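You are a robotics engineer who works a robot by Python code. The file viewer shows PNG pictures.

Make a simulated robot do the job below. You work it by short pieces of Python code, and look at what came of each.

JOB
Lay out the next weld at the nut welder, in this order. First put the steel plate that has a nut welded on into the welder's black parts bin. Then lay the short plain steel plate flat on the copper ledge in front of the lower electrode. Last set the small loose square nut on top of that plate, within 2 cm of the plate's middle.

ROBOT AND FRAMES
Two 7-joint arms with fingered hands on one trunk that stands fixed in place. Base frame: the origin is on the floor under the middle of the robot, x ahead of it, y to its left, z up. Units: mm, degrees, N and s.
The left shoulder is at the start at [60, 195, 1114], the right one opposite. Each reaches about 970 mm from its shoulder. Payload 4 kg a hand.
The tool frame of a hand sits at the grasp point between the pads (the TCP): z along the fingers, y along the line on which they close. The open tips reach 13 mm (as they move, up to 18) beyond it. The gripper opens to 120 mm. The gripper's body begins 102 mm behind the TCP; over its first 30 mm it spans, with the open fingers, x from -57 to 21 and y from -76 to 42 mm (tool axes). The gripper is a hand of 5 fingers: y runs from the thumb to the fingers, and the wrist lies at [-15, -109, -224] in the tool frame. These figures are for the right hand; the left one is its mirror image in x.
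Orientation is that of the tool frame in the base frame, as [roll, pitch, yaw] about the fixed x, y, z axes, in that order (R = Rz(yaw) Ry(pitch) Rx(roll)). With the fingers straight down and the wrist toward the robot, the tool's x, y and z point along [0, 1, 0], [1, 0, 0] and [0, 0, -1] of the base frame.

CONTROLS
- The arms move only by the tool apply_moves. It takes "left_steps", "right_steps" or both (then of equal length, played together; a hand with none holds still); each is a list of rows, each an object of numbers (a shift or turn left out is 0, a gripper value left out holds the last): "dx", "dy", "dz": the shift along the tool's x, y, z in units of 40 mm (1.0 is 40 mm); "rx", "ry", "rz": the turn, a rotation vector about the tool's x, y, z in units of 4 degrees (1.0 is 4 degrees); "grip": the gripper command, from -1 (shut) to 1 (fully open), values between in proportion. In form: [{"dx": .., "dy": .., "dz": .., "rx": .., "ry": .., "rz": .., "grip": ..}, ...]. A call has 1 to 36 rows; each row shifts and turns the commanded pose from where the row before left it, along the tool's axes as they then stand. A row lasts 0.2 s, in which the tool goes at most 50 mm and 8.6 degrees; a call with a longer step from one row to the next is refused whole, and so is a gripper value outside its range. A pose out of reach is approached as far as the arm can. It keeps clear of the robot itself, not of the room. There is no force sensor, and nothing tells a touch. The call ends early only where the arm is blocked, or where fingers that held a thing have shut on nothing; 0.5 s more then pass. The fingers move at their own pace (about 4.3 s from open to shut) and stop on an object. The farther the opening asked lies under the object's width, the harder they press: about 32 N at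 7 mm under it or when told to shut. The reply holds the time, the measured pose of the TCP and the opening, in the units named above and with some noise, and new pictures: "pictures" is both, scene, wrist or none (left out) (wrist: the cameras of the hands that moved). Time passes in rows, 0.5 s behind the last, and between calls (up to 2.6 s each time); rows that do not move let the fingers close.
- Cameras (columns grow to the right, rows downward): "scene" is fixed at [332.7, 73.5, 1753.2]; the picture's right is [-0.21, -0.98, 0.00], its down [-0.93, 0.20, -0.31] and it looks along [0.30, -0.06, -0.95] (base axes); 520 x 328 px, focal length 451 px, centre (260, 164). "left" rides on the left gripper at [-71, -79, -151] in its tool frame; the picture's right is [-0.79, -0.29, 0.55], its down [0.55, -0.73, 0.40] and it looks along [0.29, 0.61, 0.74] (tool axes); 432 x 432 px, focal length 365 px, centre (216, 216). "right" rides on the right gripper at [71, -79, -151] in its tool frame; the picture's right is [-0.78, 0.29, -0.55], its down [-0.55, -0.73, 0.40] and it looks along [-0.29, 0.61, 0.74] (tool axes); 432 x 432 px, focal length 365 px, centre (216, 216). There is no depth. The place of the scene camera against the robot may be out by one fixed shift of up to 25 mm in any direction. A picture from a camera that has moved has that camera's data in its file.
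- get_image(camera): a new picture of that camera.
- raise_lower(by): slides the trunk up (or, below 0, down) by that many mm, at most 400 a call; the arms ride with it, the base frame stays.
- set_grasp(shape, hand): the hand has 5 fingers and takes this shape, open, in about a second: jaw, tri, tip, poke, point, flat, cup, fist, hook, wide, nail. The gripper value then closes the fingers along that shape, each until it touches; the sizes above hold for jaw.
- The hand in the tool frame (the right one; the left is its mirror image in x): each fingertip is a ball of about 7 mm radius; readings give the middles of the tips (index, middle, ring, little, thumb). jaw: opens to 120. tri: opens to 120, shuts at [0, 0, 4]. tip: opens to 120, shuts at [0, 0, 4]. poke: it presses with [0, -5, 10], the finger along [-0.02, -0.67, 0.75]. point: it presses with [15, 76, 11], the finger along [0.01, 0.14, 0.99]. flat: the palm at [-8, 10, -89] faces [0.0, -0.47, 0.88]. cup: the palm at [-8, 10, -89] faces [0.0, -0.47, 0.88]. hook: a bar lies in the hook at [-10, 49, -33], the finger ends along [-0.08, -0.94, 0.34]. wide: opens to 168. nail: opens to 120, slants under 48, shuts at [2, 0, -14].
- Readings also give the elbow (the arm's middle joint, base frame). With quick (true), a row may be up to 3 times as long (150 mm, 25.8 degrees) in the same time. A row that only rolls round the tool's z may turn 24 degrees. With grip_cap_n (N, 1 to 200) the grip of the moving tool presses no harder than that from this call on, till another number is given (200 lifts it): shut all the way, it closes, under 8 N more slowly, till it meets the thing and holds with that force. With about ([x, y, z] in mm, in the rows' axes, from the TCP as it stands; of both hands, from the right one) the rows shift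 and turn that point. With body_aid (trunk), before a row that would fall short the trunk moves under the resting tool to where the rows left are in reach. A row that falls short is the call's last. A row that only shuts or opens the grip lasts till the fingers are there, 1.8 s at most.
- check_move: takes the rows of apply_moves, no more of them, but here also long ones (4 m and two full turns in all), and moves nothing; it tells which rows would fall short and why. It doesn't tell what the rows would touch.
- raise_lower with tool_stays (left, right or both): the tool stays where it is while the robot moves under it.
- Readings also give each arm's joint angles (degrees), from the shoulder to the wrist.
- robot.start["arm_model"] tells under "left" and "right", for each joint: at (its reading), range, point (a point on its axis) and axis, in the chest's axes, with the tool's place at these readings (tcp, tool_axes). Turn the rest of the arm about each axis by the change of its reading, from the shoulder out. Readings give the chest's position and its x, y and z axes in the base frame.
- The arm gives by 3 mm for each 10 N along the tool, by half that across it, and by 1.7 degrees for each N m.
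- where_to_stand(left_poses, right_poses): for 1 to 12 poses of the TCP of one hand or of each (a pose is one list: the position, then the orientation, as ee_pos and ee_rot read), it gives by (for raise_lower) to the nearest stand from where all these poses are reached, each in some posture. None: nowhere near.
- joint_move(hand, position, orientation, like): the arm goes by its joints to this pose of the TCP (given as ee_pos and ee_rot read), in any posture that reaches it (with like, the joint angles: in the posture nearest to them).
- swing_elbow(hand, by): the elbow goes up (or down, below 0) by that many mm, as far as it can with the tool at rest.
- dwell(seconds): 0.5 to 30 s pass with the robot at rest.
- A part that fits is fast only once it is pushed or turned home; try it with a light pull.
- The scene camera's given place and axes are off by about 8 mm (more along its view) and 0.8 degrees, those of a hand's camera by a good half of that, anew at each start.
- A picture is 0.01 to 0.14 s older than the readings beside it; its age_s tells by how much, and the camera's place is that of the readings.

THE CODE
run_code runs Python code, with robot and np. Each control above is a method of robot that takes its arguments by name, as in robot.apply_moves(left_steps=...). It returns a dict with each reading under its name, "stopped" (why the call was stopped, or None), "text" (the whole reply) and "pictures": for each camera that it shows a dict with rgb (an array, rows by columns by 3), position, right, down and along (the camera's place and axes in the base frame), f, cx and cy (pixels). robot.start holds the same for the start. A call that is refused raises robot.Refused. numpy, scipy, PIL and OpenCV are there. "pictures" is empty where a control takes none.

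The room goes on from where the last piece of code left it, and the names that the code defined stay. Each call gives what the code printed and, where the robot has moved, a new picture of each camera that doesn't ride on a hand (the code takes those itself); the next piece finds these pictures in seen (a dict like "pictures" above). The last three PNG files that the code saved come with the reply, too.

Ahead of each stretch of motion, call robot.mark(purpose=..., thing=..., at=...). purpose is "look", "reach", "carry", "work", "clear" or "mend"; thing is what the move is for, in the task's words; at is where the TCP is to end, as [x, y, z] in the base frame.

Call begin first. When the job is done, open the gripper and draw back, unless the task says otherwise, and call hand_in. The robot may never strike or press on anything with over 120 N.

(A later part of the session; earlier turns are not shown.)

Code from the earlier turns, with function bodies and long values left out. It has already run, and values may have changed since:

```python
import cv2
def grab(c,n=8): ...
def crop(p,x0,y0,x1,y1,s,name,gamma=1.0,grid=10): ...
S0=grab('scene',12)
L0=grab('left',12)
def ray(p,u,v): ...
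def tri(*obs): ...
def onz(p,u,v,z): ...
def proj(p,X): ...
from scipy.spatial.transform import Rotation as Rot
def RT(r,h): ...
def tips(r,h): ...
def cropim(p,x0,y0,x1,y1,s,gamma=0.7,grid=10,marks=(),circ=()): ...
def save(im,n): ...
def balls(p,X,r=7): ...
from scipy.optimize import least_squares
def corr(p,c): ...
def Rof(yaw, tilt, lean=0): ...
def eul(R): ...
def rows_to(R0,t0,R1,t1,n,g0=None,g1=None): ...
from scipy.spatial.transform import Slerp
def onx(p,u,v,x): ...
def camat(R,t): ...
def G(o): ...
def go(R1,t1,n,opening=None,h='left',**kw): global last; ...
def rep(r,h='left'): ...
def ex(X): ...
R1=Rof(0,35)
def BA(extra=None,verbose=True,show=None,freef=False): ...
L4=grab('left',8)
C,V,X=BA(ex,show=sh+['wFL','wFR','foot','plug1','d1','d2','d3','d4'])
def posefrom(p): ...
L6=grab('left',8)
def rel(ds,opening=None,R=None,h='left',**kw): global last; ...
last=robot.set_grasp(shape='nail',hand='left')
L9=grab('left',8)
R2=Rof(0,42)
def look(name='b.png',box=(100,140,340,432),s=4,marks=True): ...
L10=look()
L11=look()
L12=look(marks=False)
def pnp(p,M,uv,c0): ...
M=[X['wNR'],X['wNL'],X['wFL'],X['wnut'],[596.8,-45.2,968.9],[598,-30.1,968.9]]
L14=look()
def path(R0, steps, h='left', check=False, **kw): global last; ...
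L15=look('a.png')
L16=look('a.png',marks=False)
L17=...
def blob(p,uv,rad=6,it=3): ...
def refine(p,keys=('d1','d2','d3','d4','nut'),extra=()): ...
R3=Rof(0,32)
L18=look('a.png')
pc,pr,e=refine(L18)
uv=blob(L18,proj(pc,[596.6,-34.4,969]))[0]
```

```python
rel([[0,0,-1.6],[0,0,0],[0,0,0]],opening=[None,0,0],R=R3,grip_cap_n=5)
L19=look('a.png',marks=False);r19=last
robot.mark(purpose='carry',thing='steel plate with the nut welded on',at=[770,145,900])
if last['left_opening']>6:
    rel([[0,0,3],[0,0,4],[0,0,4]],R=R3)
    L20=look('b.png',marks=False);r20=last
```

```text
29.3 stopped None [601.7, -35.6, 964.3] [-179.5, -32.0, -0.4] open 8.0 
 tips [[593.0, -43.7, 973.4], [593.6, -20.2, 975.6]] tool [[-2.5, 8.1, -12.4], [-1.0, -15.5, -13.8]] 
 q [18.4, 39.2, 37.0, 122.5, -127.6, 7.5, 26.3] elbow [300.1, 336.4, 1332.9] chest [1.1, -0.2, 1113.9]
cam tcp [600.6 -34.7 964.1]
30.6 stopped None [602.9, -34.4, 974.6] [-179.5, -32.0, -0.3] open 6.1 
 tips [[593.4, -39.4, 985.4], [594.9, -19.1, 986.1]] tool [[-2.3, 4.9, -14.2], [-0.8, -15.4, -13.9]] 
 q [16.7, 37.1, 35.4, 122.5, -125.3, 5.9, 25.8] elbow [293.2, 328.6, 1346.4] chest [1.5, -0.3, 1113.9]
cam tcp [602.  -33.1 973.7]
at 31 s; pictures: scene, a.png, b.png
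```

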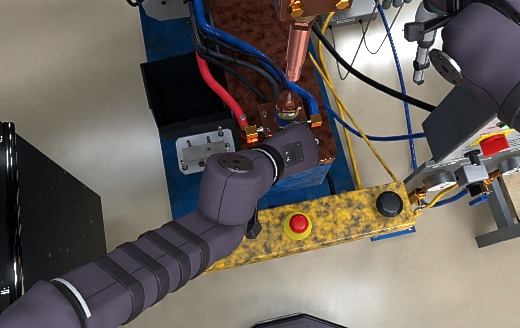

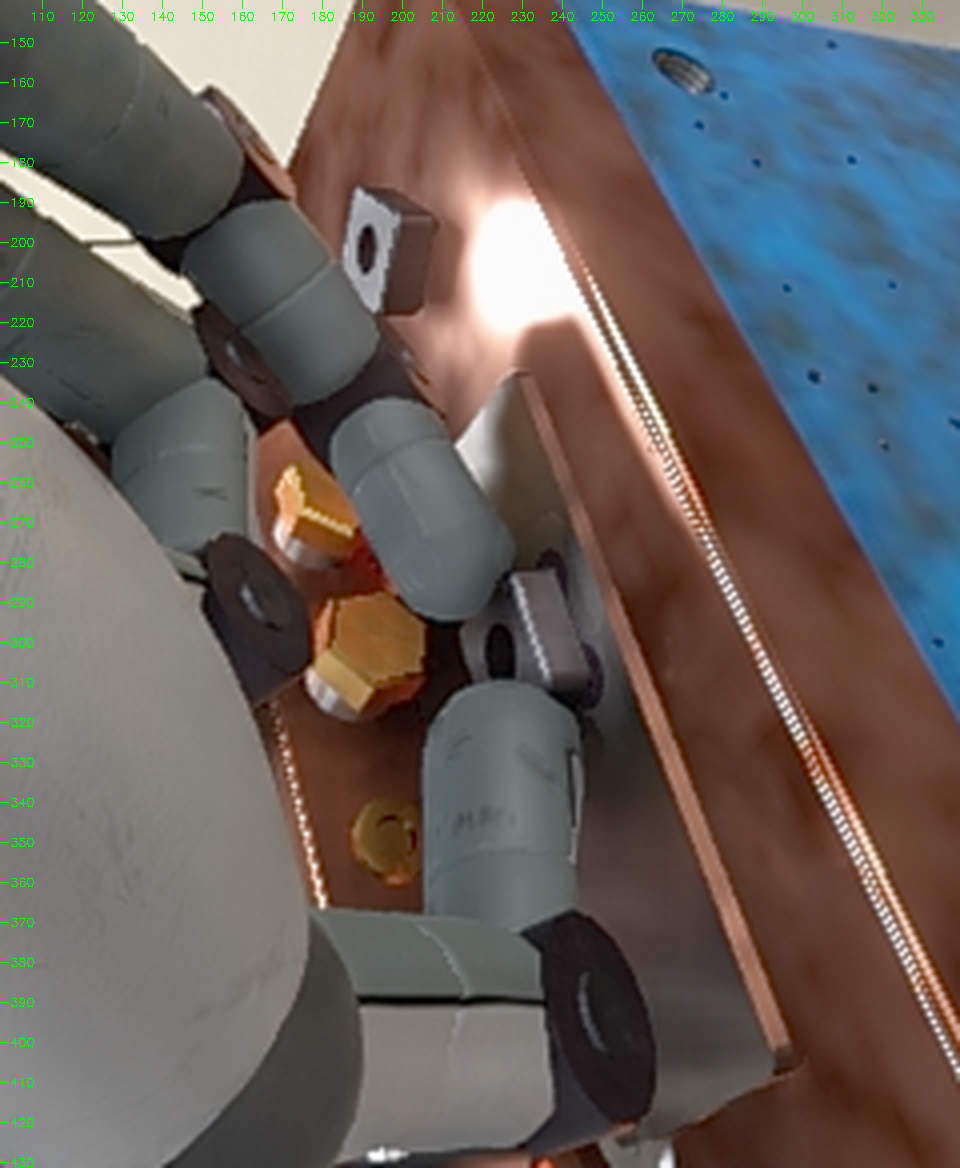

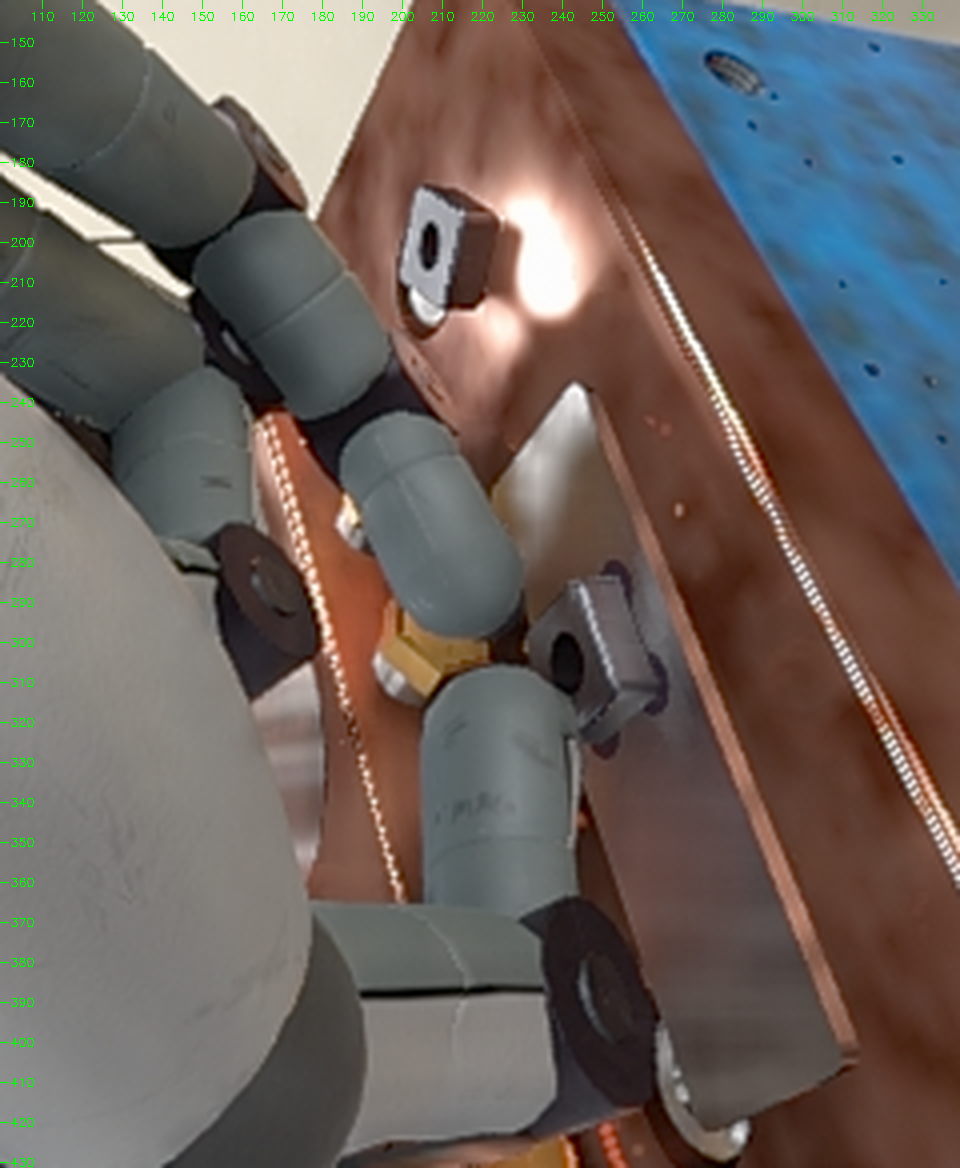

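```python
pc,pr,e=refine(L20);print(e,posefrom(pr)[1],onz(pc,240.7,305,969),[onz(pc,*uv,964.6) for uv in [(243,235),(310,403),(276,422.5),(222.5,262)]])
def mir(p,bl,hs):
    pc=refine(p)[0];cs=[]
    for uv,rp in bl:
        cs.append((*uv,rp))
        for h in hs:
            q=onz(pc,*uv,964.6+h);m=q-[0,0,2*h]
            cs.append((*proj(pc,m),rp*((q-pc['position'])@pc['along'])/((m-pc['position'])@pc['along'])))
    return cs
A=[(L18,[((202,258.3),15.5),((227.5,338),19.5)]),(L15,[((202,259),15.5),((227,338.5),19.5)]),(L6,[((220.5,269.5),14.5),((249,350),18.5)])]
save(np.hstack([cropim(p,185,220,295,380,5,gamma=.5) for p,b in A]),'a.png')
save(np.hstack([cropim(p,185,220,295,380,5,gamma=.5,circ=mir(p,b,(7.5,11))) for p,b in A]),'b.png')
save(np.hstack([cropim(p,190,250,260,340,8,gamma=.45) for p in (L12,L16,L19)]),'c.png')
```

```text
0.14942228071350883 [601.3 -33.9 974.2] [599.2 -30.8 969. ] [array([583.5, -58.2, 964.6]), array([587.5,  15.5, 964.6]), array([611.5,  14.7, 964.6]), array([606.7, -59.8, 964.6])]
at 31 s; pictures: a.png, b.png, c.png
```

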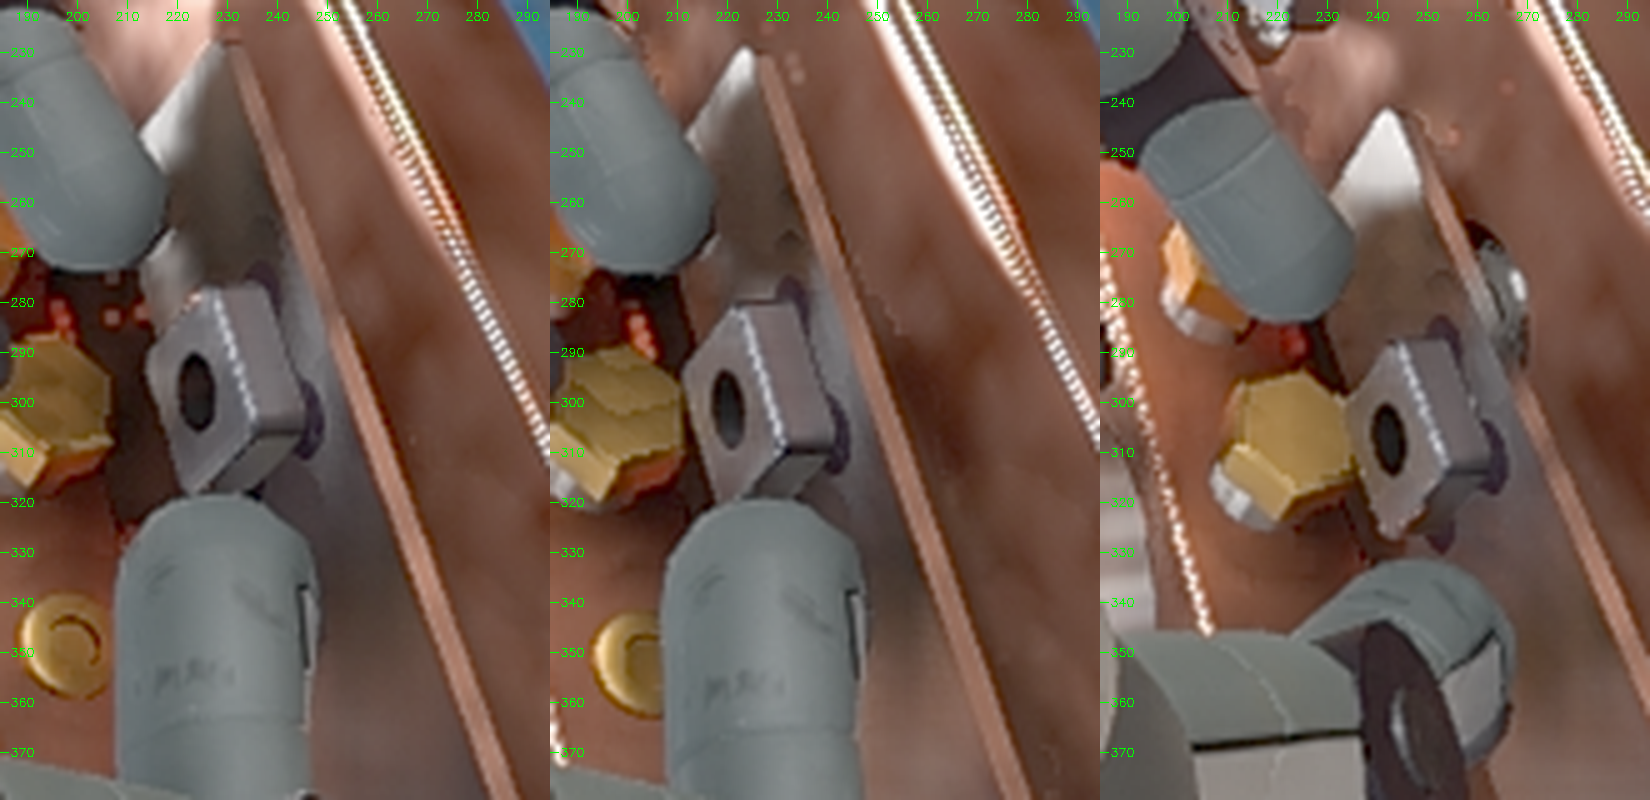

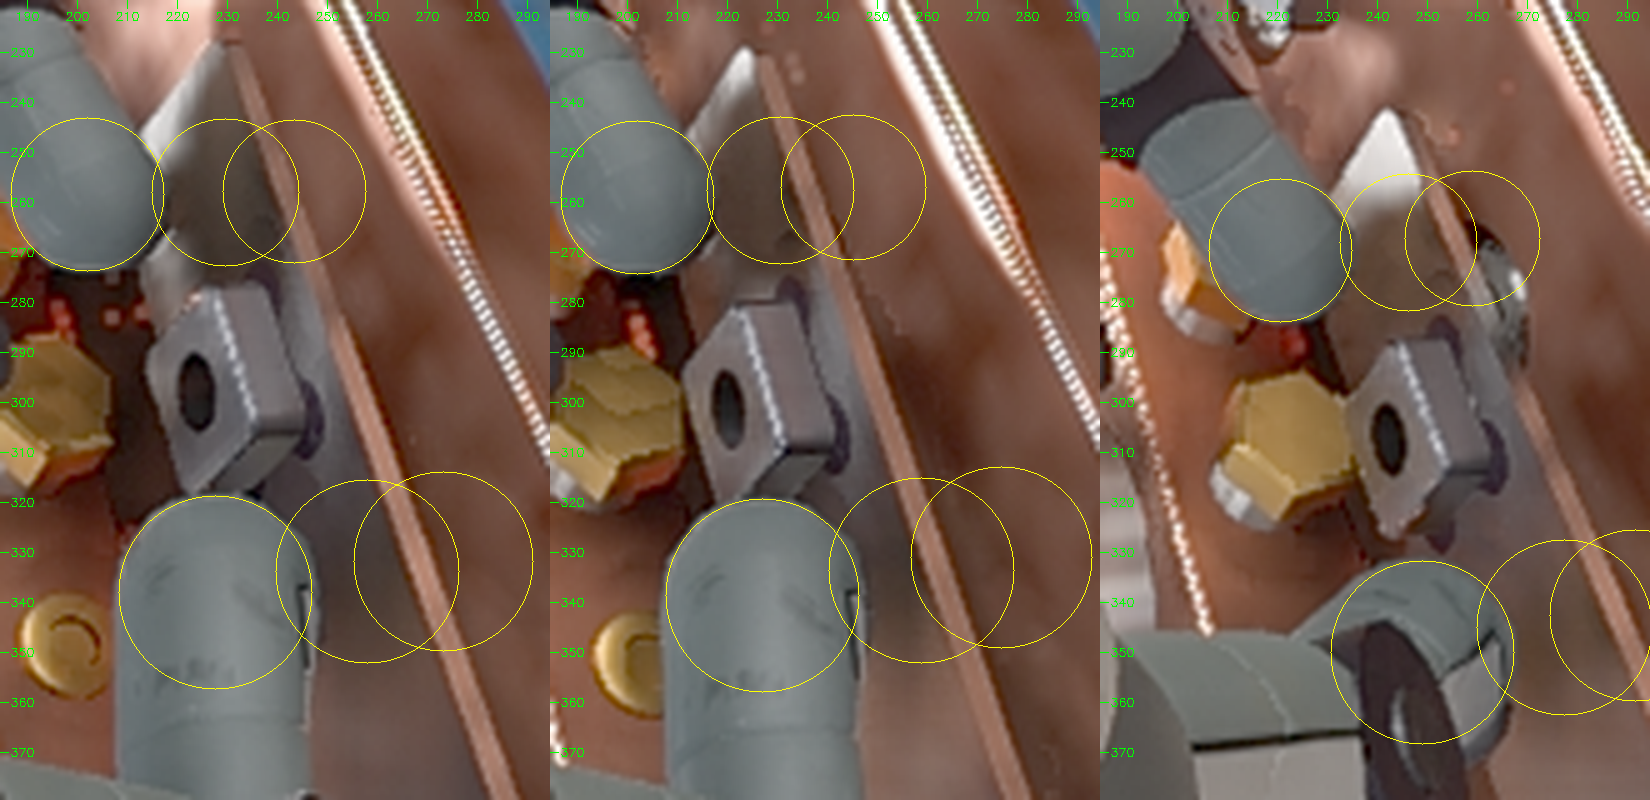

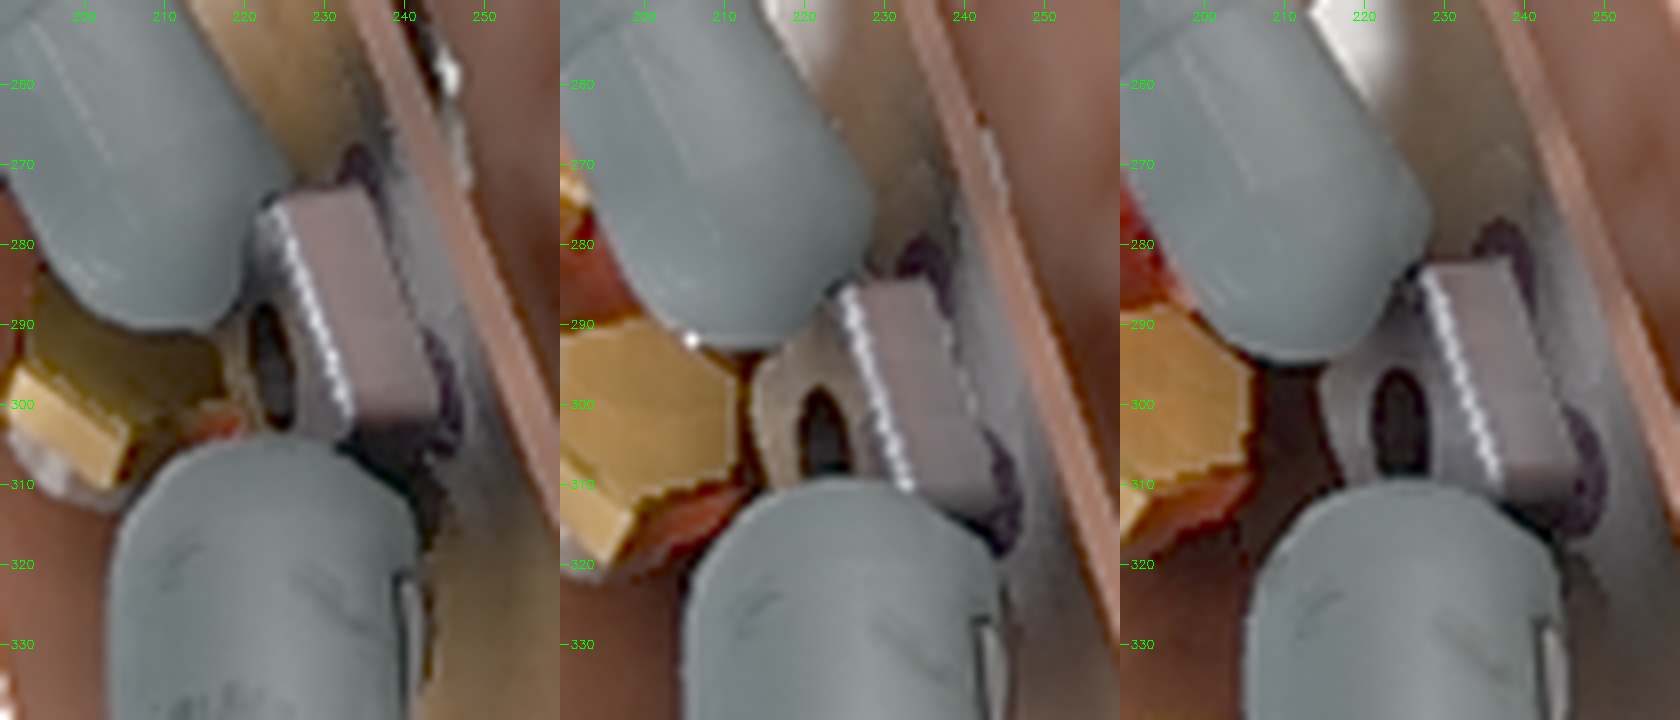

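```python
robot.mark(purpose='mend',thing='steel plate with the nut welded on',at=[606,-31.4,965])
path(R3,[([1.5,1,0],Rof(0,36),26),([1.6,1,-1],Rof(0,39),26),([1.5,.5,-2],R2,26),([0,0,-3],None,26),([0,0,-2],None,26)])
L21=look('a.png');r21=last
pc,pr,e=refine(L21);print(e,posefrom(pr)[1]);uv=blob(L21,proj(pc,[599.2,-30.8,969]))[0];print(uv,onz(pc,*uv,969))
print('attempt 1:',blob(L11,(223.3,295))[0],posefrom(refine(L11)[1])[1])
```

```text
32.0 stopped None [605.2, -33.2, 967.2] [-179.8, -42.1, -0.3] open 25.8 
 tips [[595.1, -53.6, 976.4], [595.0, -12.7, 977.5]] tool [[-1.2, 20.4, -13.6], [-0.7, -20.5, -14.5]] 
 q [31.7, 49.1, 50.2, 126.0, -147.0, 21.5, 29.1] elbow [312.2, 384.1, 1273.9] chest [1.5, -0.2, 1113.9]
cam tcp [605.8 -31.8 966.7]
0.501975700847197 [605.  -32.1 966.7]
[225.5 298.7] [599.4 -31.  969. ]
attempt 1: [223.1 294.7] [612.1 -37.7 965.6]
at 32 s; pictures: scene, a.png
```

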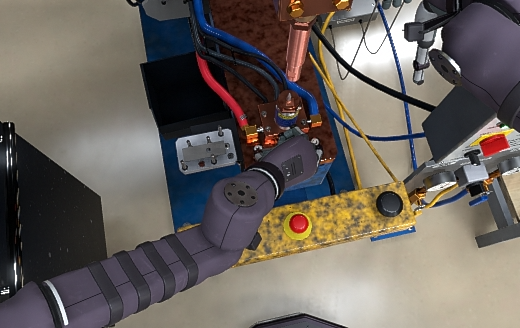

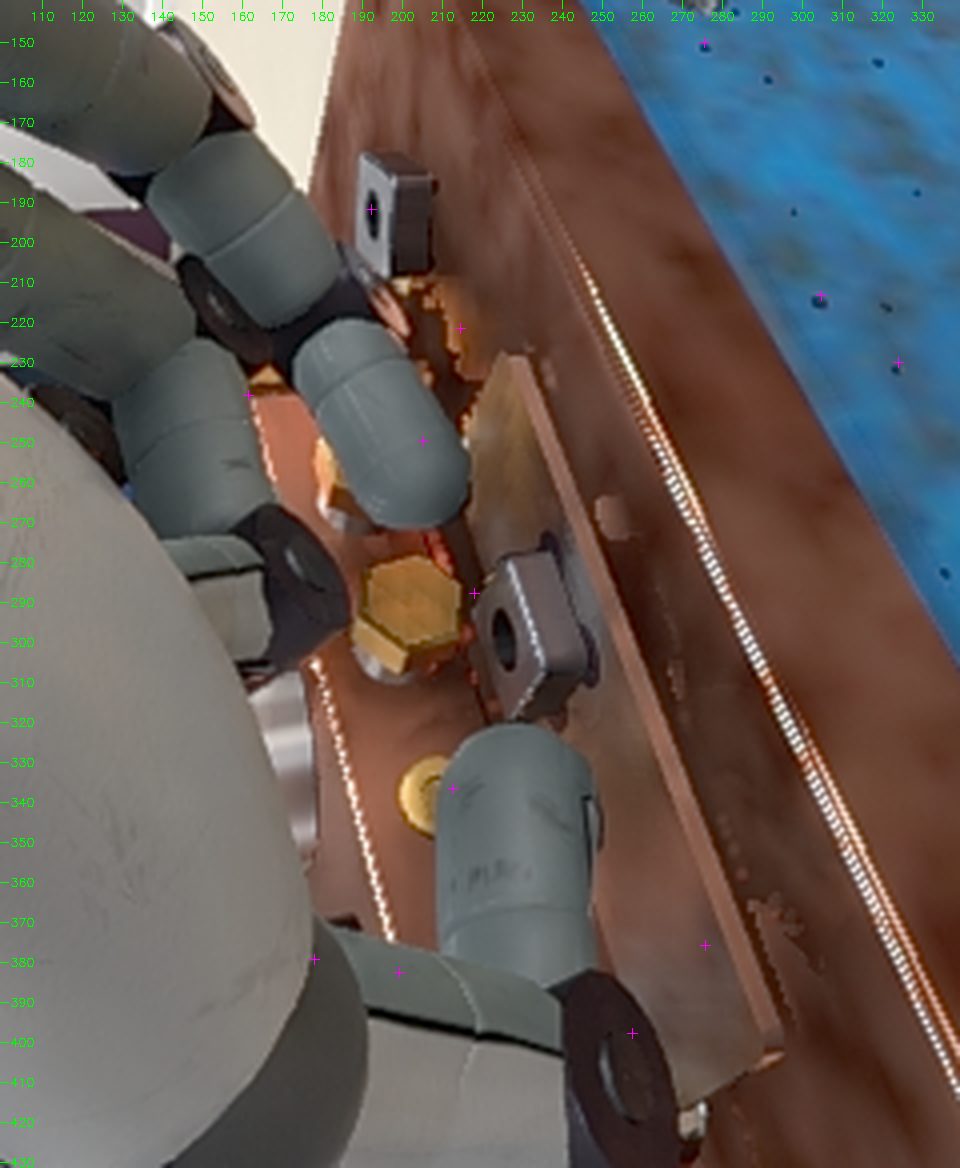

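```python
rel([[1.4,1.0,-.6],[0,0,-.6],[0,0,-1.6],[0,0,0],[0,0,0]],opening=[None,None,None,0,0],R=R2,grip_cap_n=5)
L22=look('a.png',marks=False);r22=last
robot.mark(purpose='carry',thing='steel plate with the nut welded on',at=[770,145,900])
if last['left_opening']>6:
    rel([[0,0,6],[0,0,8],[0,0,8]],R=R2)
    L23=look('b.png',marks=False);r23=last
```

```text
34.5 stopped None [607.5, -31.7, 966.6] [-179.8, -42.1, -0.3] open 7.3 
 tips [[597.0, -41.7, 975.0], [597.5, -17.7, 975.9]] tool [[-2.1, 10.0, -13.3], [-1.3, -14.0, -13.6]] 
 q [31.9, 49.3, 50.2, 125.8, -147.1, 21.3, 28.9] elbow [317.3, 381.7, 1267.6] chest [1.0, 0.0, 1113.9]
cam tcp [605.8 -30.4 966.1]
35.6 stopped None [608.8, -33.0, 984.5] [-179.8, -42.1, -0.2] open 6.1 
 tips [[599.3, -43.9, 991.9], [598.0, -20.2, 993.5]] tool [[-2.1, 10.9, -11.9], [-2.0, -12.8, -13.9]] 
 q [30.8, 45.8, 50.5, 125.8, -143.5, 19.4, 28.6] elbow [307.9, 378.8, 1294.6] chest [1.4, -0.3, 1113.9]
cam tcp [607.5 -31.4 984.8]
at 36 s; pictures: scene, a.png, b.png
```

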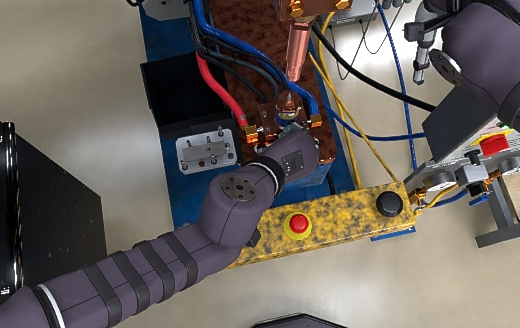

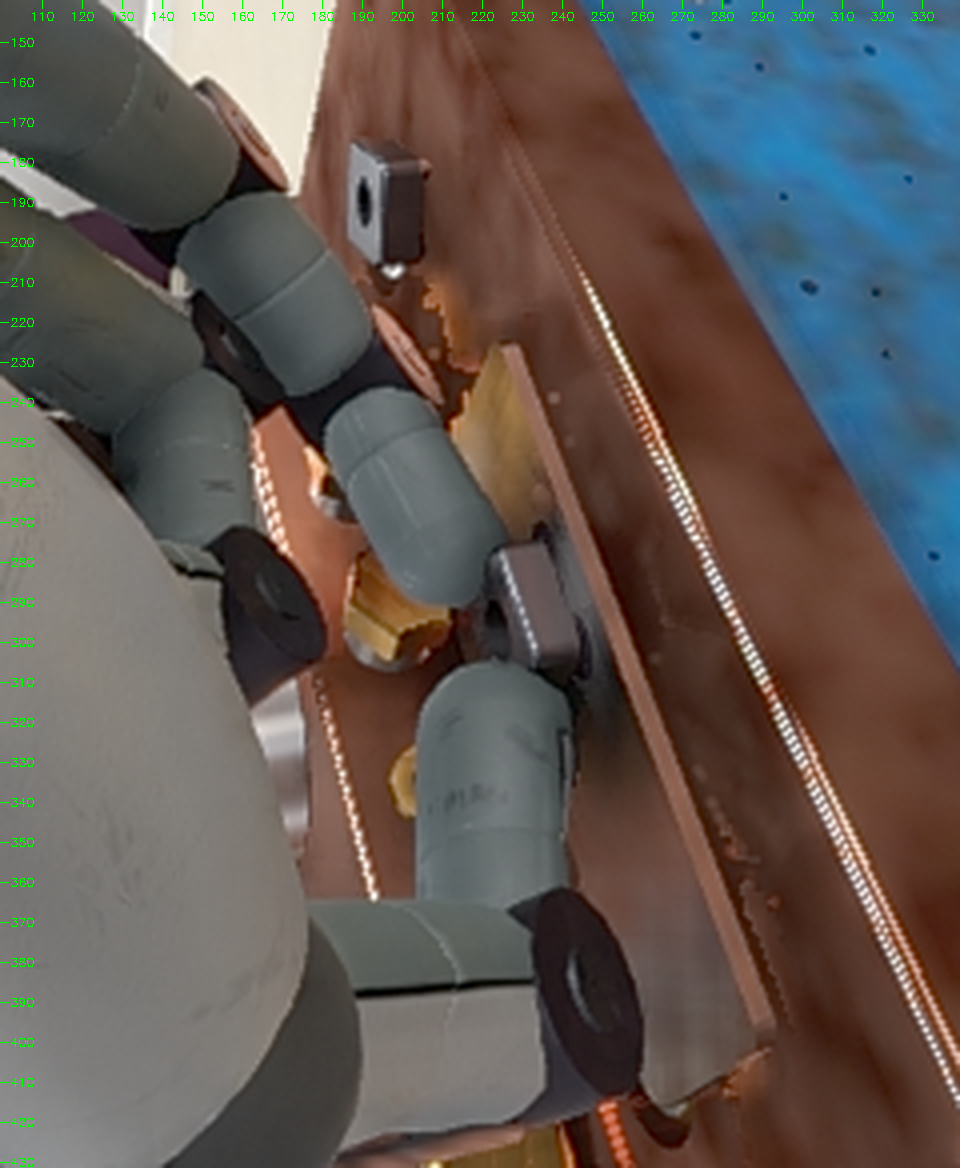

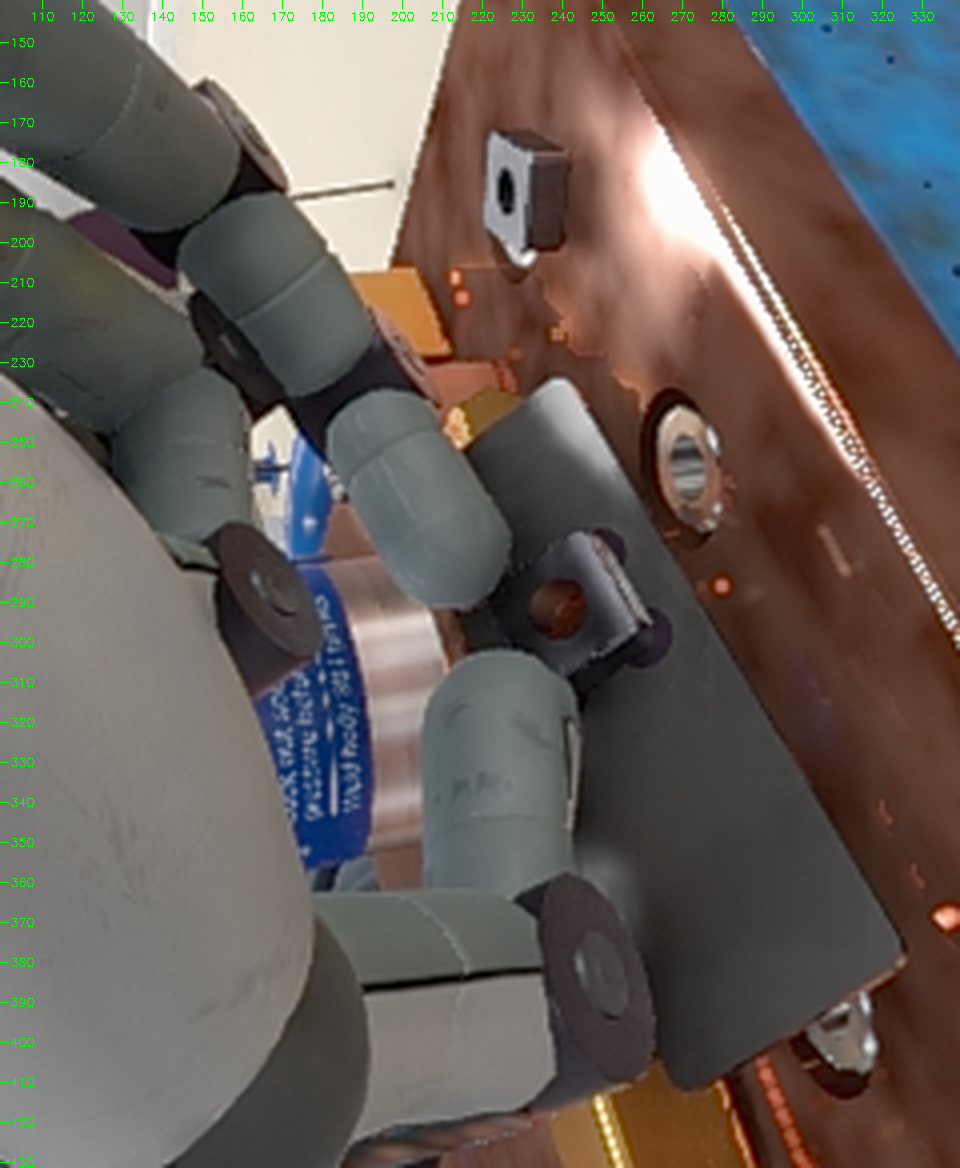

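```python
L24=grab('left',6)
print(blob(L23,(238.5,291.5))[0],blob(L24,(238.5,291.5))[0],np.abs(L24['rgb']-L23['rgb']).mean())
pc=corr(L24,C[1])
x,e=pnp(pc,M,[(239.5,232.5),(325,379),(271,413.5),(238.5,291.5),(245,271.5),(260,296.5)],X['wnut'])
print(x[:3],np.degrees(x[3:]),e)
W=Rot.from_rotvec(x[3:]).apply(np.array(M)-X['wnut'])+X['wnut']+x[:3];print(W)
R_,t_=posefrom(L24);print((W-t_)@R_)
for k in ['binFL','binNL','binNLb','shelfFL','shelfFR','clamp']:print(k,X[k])
print('hose',tri((V['S'],207,52),(V['L0'],279,36)),tri((V['S'],233.5,57),(V['L0'],366,60)))
print('lip step',tri((V['S'],149,108.5),(V['L0'],278.5,183)))
for z in (985,1000): print([onz(V['S'],*uv,z) for uv in [(195,55),(198,70),(204,82),(215,93),(226,105),(236,125)]])
save(np.hstack([cropim(S0,130,30,250,150,6,gamma=.35),cropim(L0,240,60,420,240,4,gamma=.35)]),'a.png')
def plan(R0,t0,wps,maxd=28,maxa=6):
    # wps: list of (pos,R,opening); smooth spline through the way points
    from scipy.interpolate import PchipInterpolator
    Pp=np.array([t0]+[w[0] for w in wps],float);Rs=Rot.from_matrix([R0]+[w[1] for w in wps])
    seg=np.maximum(np.linalg.norm(np.diff(Pp,axis=0),axis=1)/maxd,np.degrees((Rs[:-1].inv()*Rs[1:]).magnitude())/maxa)
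    s=np.r_[0,np.cumsum(seg)];n=int(np.ceil(s[-1]+1.5))
    w=np.ones(n);w[0]=w[-1]=.45
    if n>3:w[1]=w[-2]=.8
    u=np.clip(np.cumsum(w)/w.sum()*s[-1],0,s[-1]);f=PchipInterpolator(s,Pp);sl=Slerp(s,Rs)
    steps=[];p=np.array(t0,float)
    for ui in u:
        q=f(ui);j=min(int(np.searchsorted(s,ui-1e-9))-1,len(wps)-1)
        steps.append((q-p,sl(ui).as_matrix(),wps[j][2]));p=q
    return steps
t0=np.array([607.5,-31,986])
for nm,w in {'yaw0':[([603,-20,1030],R2,None),([640,50,1070],R2,None),([720,120,1065],Rof(0,30),None),([770,140,1020],Rof(0,10),None),([770,140,900],Rof(0,0),None)],
 'yaw70':[([603,-20,1030],R2,None),([640,55,1070],Rof(10,40),None),([720,120,1065],Rof(40,30),None),([765,135,1020],Rof(65,10),None),([765,135,900],Rof(75,0),None)]}.items():
    s_=plan(R2,t0,w);print(nm,len(s_),path(R2,s_,check=True)['text'])
```

```text
[227.4 292.3] [227.6 292.7] 0.6625145271300107
[-4.6  7.6 12.6] [ -0.9 -38.6   5.4] 3.81383183267792
[[593.7 -60.  971.2]
 [587.3  13.2 967.6]
 [609.2  15.2 982.6]
 [599.8 -31.2 981.4]
 [594.4 -38.3 977. ]
 [594.1 -23.1 977.1]]
[[-19.3  28.7   0.9]
 [-26.7 -44.5  -0.7]
 [ -0.4 -46.6   2.9]
 [ -8.   -0.1  -2.6]
 [-14.9   6.9  -3. ]
 [-15.2  -8.2  -3.2]]
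binFL [832.4 196.2 962.6]
binNL [719.9 186.6 909.1]
binNLb [725.4 188.6 825.6]
shelfFL [682.7 122.8 965.9]
shelfFR [679.9  39.8 969.9]
clamp [672.2  24.5 985.1]
hose (array([ 726.8,   84.4, 1136.7]), [18.6, 18.6]) (array([796.6,  16.9, 985.6]), [0.1, 0.1])
lip step (array([737.7, 192.1, 955.7]), [1.1, 1.1])
[array([816.2,  87.9, 985. ]), array([783.1,  87.8, 985. ]), array([755.9,  81.1, 985. ]), array([729.2,  65.1, 985. ]), array([701. ,  49.8, 985. ]), array([658.2,  39.6, 985. ])]
[array([ 806.7,   87.7, 1000. ]), array([ 774.3,   87.5, 1000. ]), array([ 747.5,   81. , 1000. ]), array([ 721.4,   65.3, 1000. ]), array([ 693.8,   50.3, 1000. ]), array([ 651.8,   40.3, 1000. ])]
yaw0 18 every row is in reach
left fingertips at the last pose, as now bent (base frame): [[768.0, 129.0, 913.0], [778.0, 145.0, 966.0], [794.0, 147.0, 974.0], [807.0, 148.0, 981.0], [768.0, 152.0, 915.0]]
yaw70 22 every row is in reach
left fingertips at the last pose, as now bent (base frame): [[774.0, 130.0, 913.0], [761.0, 143.0, 966.0], [763.0, 159.0, 974.0], [766.0, 172.0, 981.0], [752.0, 135.0, 915.0]]
at 36 s; pictures: scene, a.png
```

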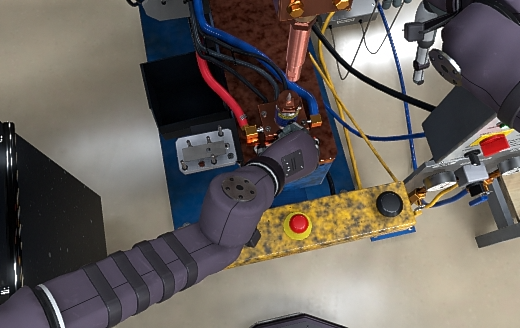

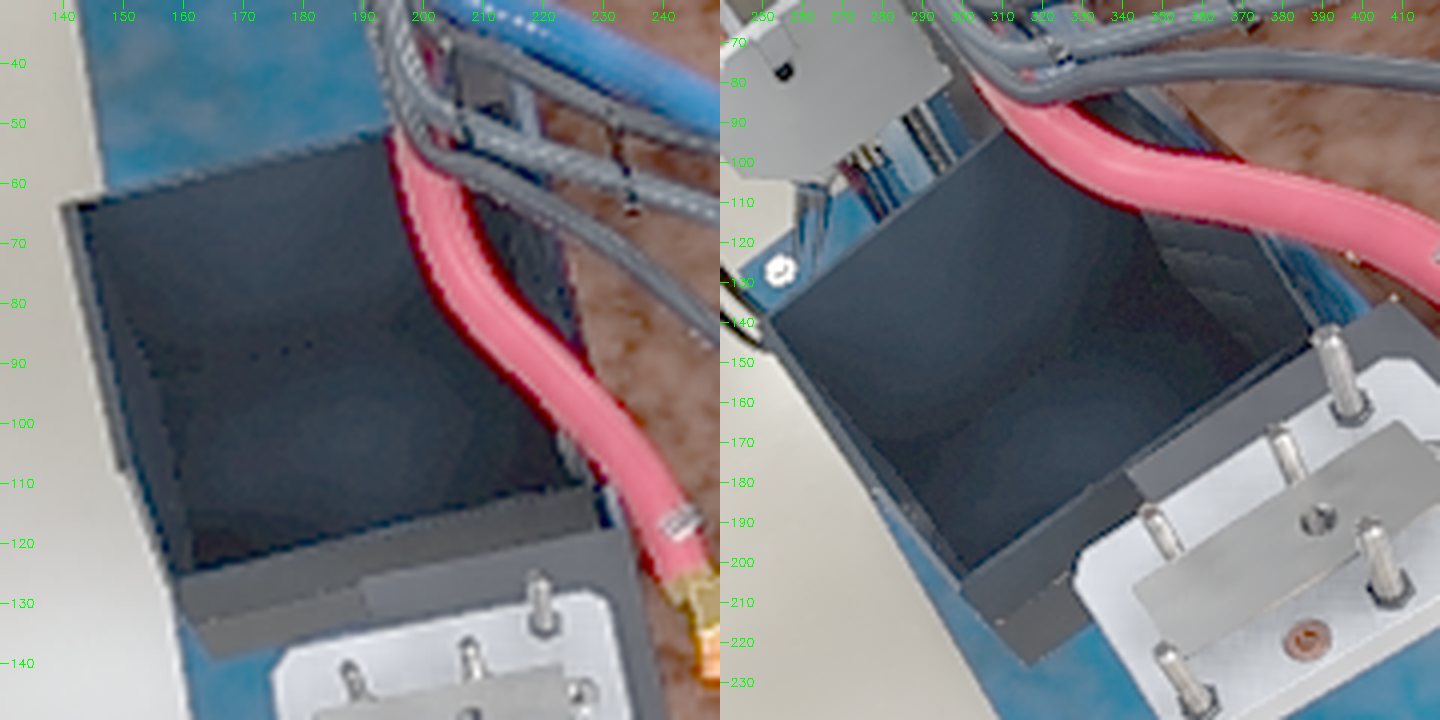

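```python
t0=np.array([607.5,-31,986]);tA=np.array([606,-14,1035.])
path(R2,plan(R2,t0,[([605,-29,1005],R2,None),(tA,R2,None)],maxd=14))
L25=look('a.png',box=(0,0,432,432),s=2,marks=False);r25=last
save(np.hstack([cropim(p,180,220,340,432,4,gamma=.55) for p in (L24,L25)]),'b.png')
```

```text
37.3 stopped None [607.3, -16.9, 1035.4] [-179.8, -42.1, -0.3] open 6.1 
 tips [[597.7, -27.8, 1042.8], [596.5, -4.1, 1044.4]] tool [[-2.1, 10.9, -11.9], [-2.0, -12.8, -13.9]] 
 q [30.1, 35.0, 50.5, 126.3, -134.7, 11.8, 27.0] elbow [265.7, 371.0, 1344.1] chest [1.3, -0.2, 1113.9]
cam tcp [ 607.3  -16.1 1033.9]
at 37 s; pictures: scene, a.png, b.png
```

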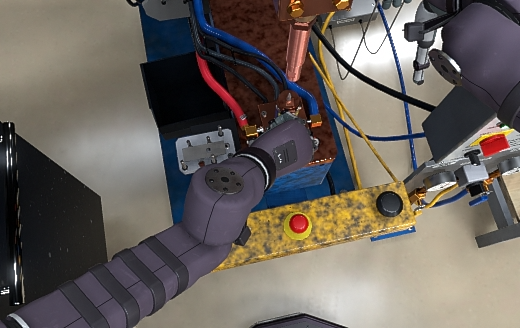

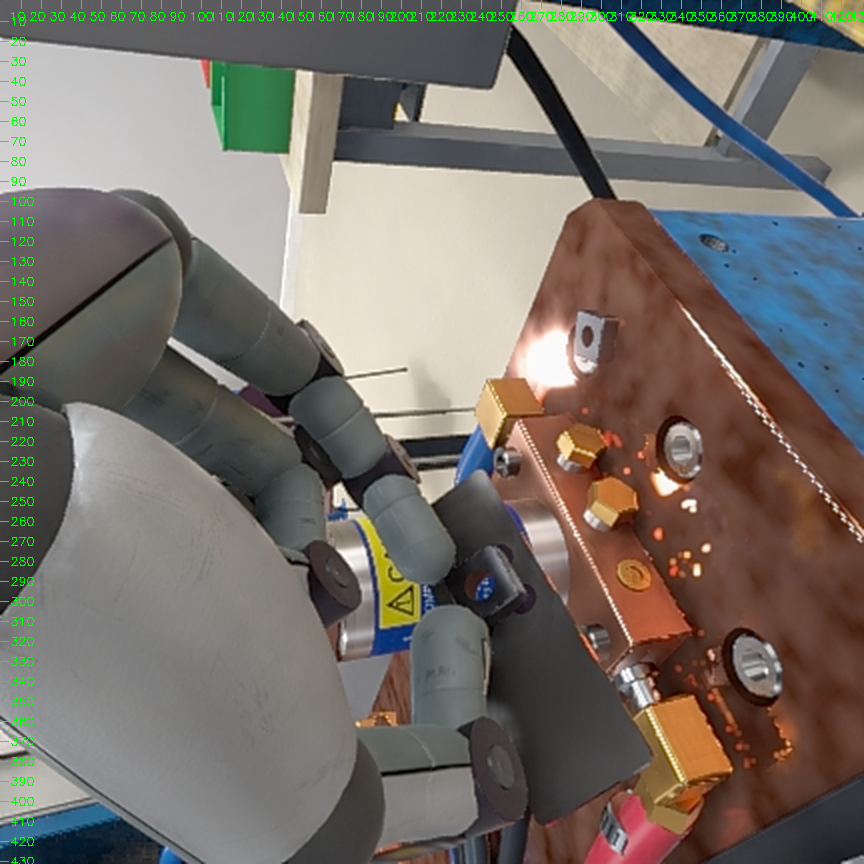

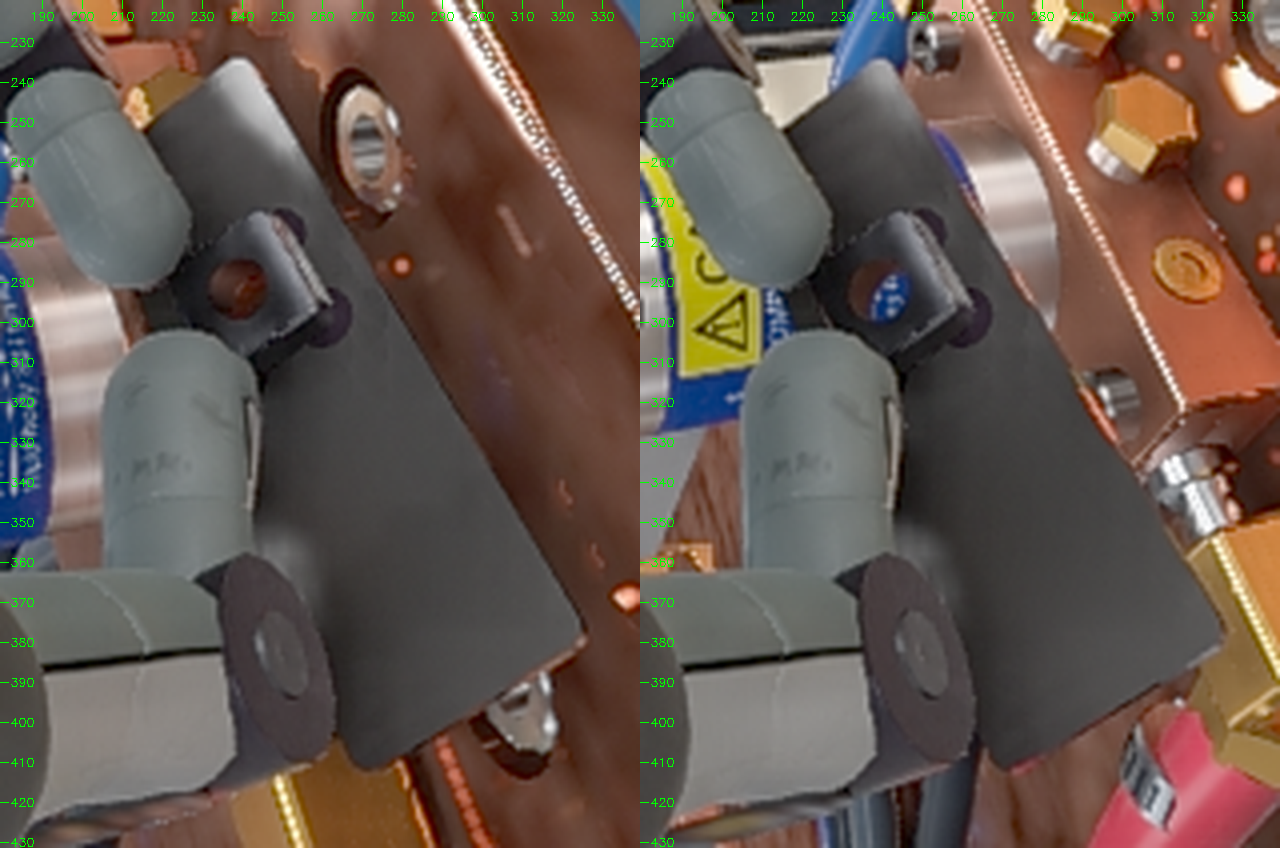

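```python
R_,t_=posefrom(L25);pc=corr(L25,C[1])
camT=dict(position=R_.T@(pc['position']-t_),right=R_.T@pc['right'],down=R_.T@pc['down'],along=R_.T@pc['along'],f=pc['f'],cx=216,cy=216)
for nm,uv,x in [('idxtip',(211.5,276),-2),('DIP',(192,235),-3),('PIP',(152,181),-6),('MCP',(66,125),-9),('thtip',(224,322),-1),('IP',(224,388),-2),('thMCP',(140,385),-5),('midPIP',(143,228),10),('midDIP',(152,288),9)]:print(nm,onx(camT,*uv,x))
def caps(a,b,r,r2=None,n=None):
    a=np.array(a,float);b=np.array(b,float);r2=r if r2 is None else r2;n=n or max(2,int(np.linalg.norm(b-a)/(.6*r))+1)
    return [[*(a+(b-a)*s),r+(r2-r)*s] for s in np.linspace(0,1,n)]
BODY=[]
for x,dz in [(10,0),(29,-7),(47,-14)]:
    BODY+=caps((x+2,33+dz*1.1,-85+dz*.5),(x,36+dz,-38+dz),10)+caps((x,36+dz,-38+dz),(x*.9,4+dz*.4,-33+dz),9.5)+caps((x*.9,4+dz*.4,-33+dz),(x*.8,-8,-58+dz),8.5)
for x in (-6,10,26,41): BODY+=caps((x,28-max(0,x-10)*.45,-90-max(0,x-10)*.2),(x,-35,-122),17)
BODY+=caps((-5,-37,-55),(-7,-22,-100),14,19)+caps((15,-48,-137),(15,-66,-168),34,42)+caps((15,-66,-168),(15,-109,-224),42,50)+caps((-72,-82,-155),(-20,-60,-140),24,12)
def fingers(o,nail=True):
    y=o/2+7.5;z=-11 if nail else 6
    if nail: return caps((-1,y,z),(-3,y+18,-23),8,9.5)+caps((-3,y+18,-23),(-6,y*.7+43,-48),9.5,11)+caps((-6,y*.7+43,-48),(-9,36,-88),11,13)+caps((0,-y,z),(-2,-y-25,-18),8.5,12)+caps((-2,-y-25,-18),(-5,-37,-55),12,14)
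    return caps((0,y,z),(-2,y*.8+15,-14),7.5,9.5)+caps((-2,y*.8+15,-14),(-5,y*.55+32,-42),9.5,11)+caps((-5,y*.55+32,-42),(-9,36,-88),11,13)+caps((0,-y,z),(-1,-y*.7-20,-14),8.5,11.5)+caps((-1,-y*.7-20,-14),(-5,-y*.4-25,-55),11.5,14)
PL=[[x,y,2,2.5] for x in (-25,-12,3) for y in np.linspace(-45,29,8)]
def sbox(P_,lo,hi):
    q=np.maximum(np.array(lo)-P_,P_-np.array(hi));return np.linalg.norm(np.maximum(q,0),axis=1)+np.minimum(q.max(1),0)
def scap(P_,a,b,r):
    a=np.array(a,float);b=np.array(b,float);s=np.clip((P_-a)@(b-a)/((b-a)@(b-a)),0,1);return np.linalg.norm(P_-a-s[:,None]*(b-a),axis=1)-r
ENV={'arm':(sbox,(568,-130,760),(1200,35,962.5)),'block':(sbox,(627,-89,960),(691,-7,984)),'brassL':(sbox,(636,-7,960),(660,27,984)),'brassR':(sbox,(634,-116,960),(660,-89,984)),'plugs':(sbox,(615,-77,960),(630,-39,979)),
'elec':(scap,(651,-50,980),(651,-50,1062),21),'pin':(scap,(651,-50,1060),(651,-50,1090),4),'upper':(scap,(651,-50,1145),(651,-50,1300),13),'head':(sbox,(605,-120,1280),(1200,20,1600)),
'shelf':(sbox,(590,38,958),(683,124,971)),'fix':(sbox,(586,46,970),(658,156,985)),
'binB':(sbox,(828,42,825),(833,196,965)),'binL':(sbox,(735,186,825),(833,196,963)),'binL2':(sbox,(719,185,825),(740,190,935)),'binR':(sbox,(720,38,825),(833,48,963)),'binF':(sbox,(716,42,825),(726,190,912)),'binfl':(sbox,(720,42,820),(833,190,831)),
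'hose1':(scap,(660,20,978),(750,68,992),10),'hose2':(scap,(750,68,992),(810,78,1003),10),'hose3':(scap,(805,60,1010),(950,70,1100),30)}
for k in ['pinFRtop','pinFM','pinFL','pinNL','pinNM']: ENV[k]=(scap,X[k]*[1,1,0]+[0,0,985],X[k]*[1,1,0]+[0,0,1022],2.8)
def clear(Sp,R,t,skip=()):
    Sp=np.asarray(Sp);P_=Sp[:,:3]@R.T+t
    return {k:float((e[0](P_,*e[1:])-Sp[:,3]).min()) for k,e in ENV.items() if k not in skip}
def worst(d,n=3): return [(k,round(v,1)) for k,v in sorted(d.items(),key=lambda kv:kv[1])[:n]]
H1=np.array(BODY+fingers(8)+PL)
from scipy.optimize import minimize
for yaw in (30,60,75,90,110):
  for tilt in (0,15,30):
    for lean in (0,-20):
        R=Rof(yaw,tilt,lean);best=None
        for z in range(1010,840,-10):
            f=lambda q:-min(clear(H1,R,np.array([q[0],q[1],z])).values())
            s=minimize(f,best[1] if best else [770,135],method='Nelder-Mead',options=dict(xatol=1,fatol=.3))
            if -s.fun<8 or not(735<s.x[0]<815 and 70<s.x[1]<170):
                if z<980: break
                continue
            best=(z,s.x,worst(clear(H1,R,np.array([*s.x,z]))))
        print(yaw,tilt,lean,best)
```

```text
idxtip [ -2.    9.4 -10.2]
DIP [ -3.   28.6 -17.8]
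PIP [ -6.   44.2 -43.9]
MCP [ -9.   35.5 -90. ]
thtip [ -1.  -12.4 -10.9]
IP [ -2.  -39.6 -28.1]
thMCP [ -5.  -42.5 -70.5]
midPIP [ 10.   33.4 -35.1]
midDIP [  9.    0.8 -39.3]
30 0 0 None
30 0 -20 None
30 15 0 None
30 15 -20 None
30 30 0 None
30 30 -20 None
60 0 0 (950, array([736.2, 147.8]), [('binL2', 21.9), ('shelf', 21.9), ('binL', 22.0)])
60 0 -20 (990, array([736.4, 155. ]), [('shelf', 26.6), ('binL', 26.6), ('fix', 27.4)])
60 15 0 (980, array([736.4, 155.9]), [('hose3', 24.7), ('binL', 24.8), ('fix', 25.1)])
60 15 -20 (950, array([741.3, 135.5]), [('pinNL', 9.5), ('pinNM', 10.1), ('hose2', 13.2)])
60 30 0 (1000, array([738.7, 169.8]), [('fix', 33.9), ('binL', 33.9), ('hose3', 34.1)])
60 30 -20 (970, array([737. , 148.1]), [('fix', 12.3), ('pinNL', 12.4), ('pinNM', 12.7)])
75 0 0 (930, array([743.7, 127.6]), [('hose3', 12.6), ('binL', 12.6), ('shelf', 12.8)])
75 0 -20 (940, array([737.7, 141.6]), [('binL', 11.4), ('fix', 11.5), ('pinNM', 11.7)])
75 15 0 (940, array([741.2, 154. ]), [('binF', 17.1), ('binL', 19.2), ('binL2', 19.2)])
75 15 -20 (960, array([763.7, 139.7]), [('pinNM', 12.4), ('pinFM', 12.5), ('hose3', 12.7)])
75 30 0 (990, array([738.8, 164.6]), [('binL', 29.0), ('hose3', 29.2), ('fix', 29.5)])
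75 30 -20 (970, array([745.5, 136. ]), [('hose3', 10.7), ('pinNM', 10.8), ('shelf', 10.9)])
90 0 0 (930, array([750., 123.]), [('binF', 13.5), ('hose3', 14.3), ('binL', 14.9)])
90 0 -20 (940, array([783.9, 122.4]), [('pinFRtop', 13.5), ('hose3', 13.5), ('binB', 13.7)])
90 15 0 (940, array([752.8, 154.4]), [('binF', 17.1), ('binL', 18.4), ('binB', 20.3)])
90 15 -20 (950, array([785.8, 139.1]), [('hose3', 10.7), ('pinFRtop', 10.7), ('binB', 11.7)])
90 30 0 (940, array([743.1, 163.6]), [('binF', 11.3), ('shelf', 13.7), ('hose3', 15.0)])
90 30 -20 (960, array([737.9, 160.1]), [('shelf', 8.6), ('pinFM', 8.6), ('pinFRtop', 9.4)])
110 0 0 (930, array([749.1, 117.2]), [('binF', 13.5), ('binL', 15.6), ('hose1', 18.1)])
110 0 -20 (930, array([779.9, 134.2]), [('pinFM', 10.7), ('binB', 10.8), ('binL', 11.0)])
110 15 0 (940, array([752.5, 143.8]), [('binF', 17.1), ('binB', 18.1), ('hose3', 22.4)])
110 15 -20 (930, array([780.1, 152.8]), [('binF', 10.1), ('binB', 10.2), ('pinFRtop', 11.0)])
110 30 0 (940, array([741.7, 155.1]), [('binF', 11.3), ('hose3', 12.7), ('hose1', 13.0)])
110 30 -20 (950, array([778.1, 164.4]), [('binL', 10.9), ('block', 11.0), ('hose3', 11.1)])
at 37 s; pictures: none, as the robot has not moved
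```

```python
def sweep(Sp,R0,t0,steps,skip=()):
    p=np.array(t0,float);R=R0;out={}
    for d,Rn,o in steps:
        p=p+d;R=R if Rn is None else Rn
        for k,v in clear(Sp,R,p,skip).items(): out[k]=min(out.get(k,1e9),v)
    return worst(out,5)
RB=Rof(50,40);tB=np.array([762,135,1040.])
s_=plan(R2,tA,[([614,20,1058],R2,None),([680,80,1066],Rof(20,42),None),(tB,RB,None)],maxd=24)
w=sweep(H1,R2,tA,s_);print(len(s_),w)
ck=path(R2,s_,check=True)['text'];print(ck)
if w[0][1]>3 and ck.startswith('every'):
    path(R2,s_)
    L26=look('a.png',box=(0,0,432,432),s=3,marks=False);r26=last
    save(cropim(L26,130,60,432,432,3,gamma=.35,grid=20,marks=[proj(corr(L26,C[1]),X[k]) for k in ['binFL','binNL','binNLb','shelfFL']]),'b.png')
```

```text
12 [('pinFM', 19.6), ('elec', 20.2), ('pinFRtop', 21.8), ('pinNM', 21.8), ('hose3', 22.4)]
every row is in reach
left fingertips at the last pose, as now bent (base frame): [[763.0, 120.0, 1049.0], [734.0, 110.0, 1095.0], [737.0, 117.0, 1112.0], [740.0, 121.0, 1126.0], [745.0, 134.0, 1050.0]]
40.3 stopped None [760.7, 134.3, 1043.0] [-179.7, -40.3, 49.8] open 7.3 
 tips [[761.4, 120.3, 1052.2], [744.2, 135.7, 1054.0]] tool [[-1.8, 9.5, -13.7], [-0.2, -13.6, -14.5]] 
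 q [14.6, 41.3, 34.9, 102.2, -116.0, 40.2, 38.9] elbow [313.5, 318.7, 1326.7] chest [3.4, 0.7, 1113.4]
cam tcp [ 761.5  133.4 1040.4]
at 40 s; pictures: scene, a.png, b.png
```

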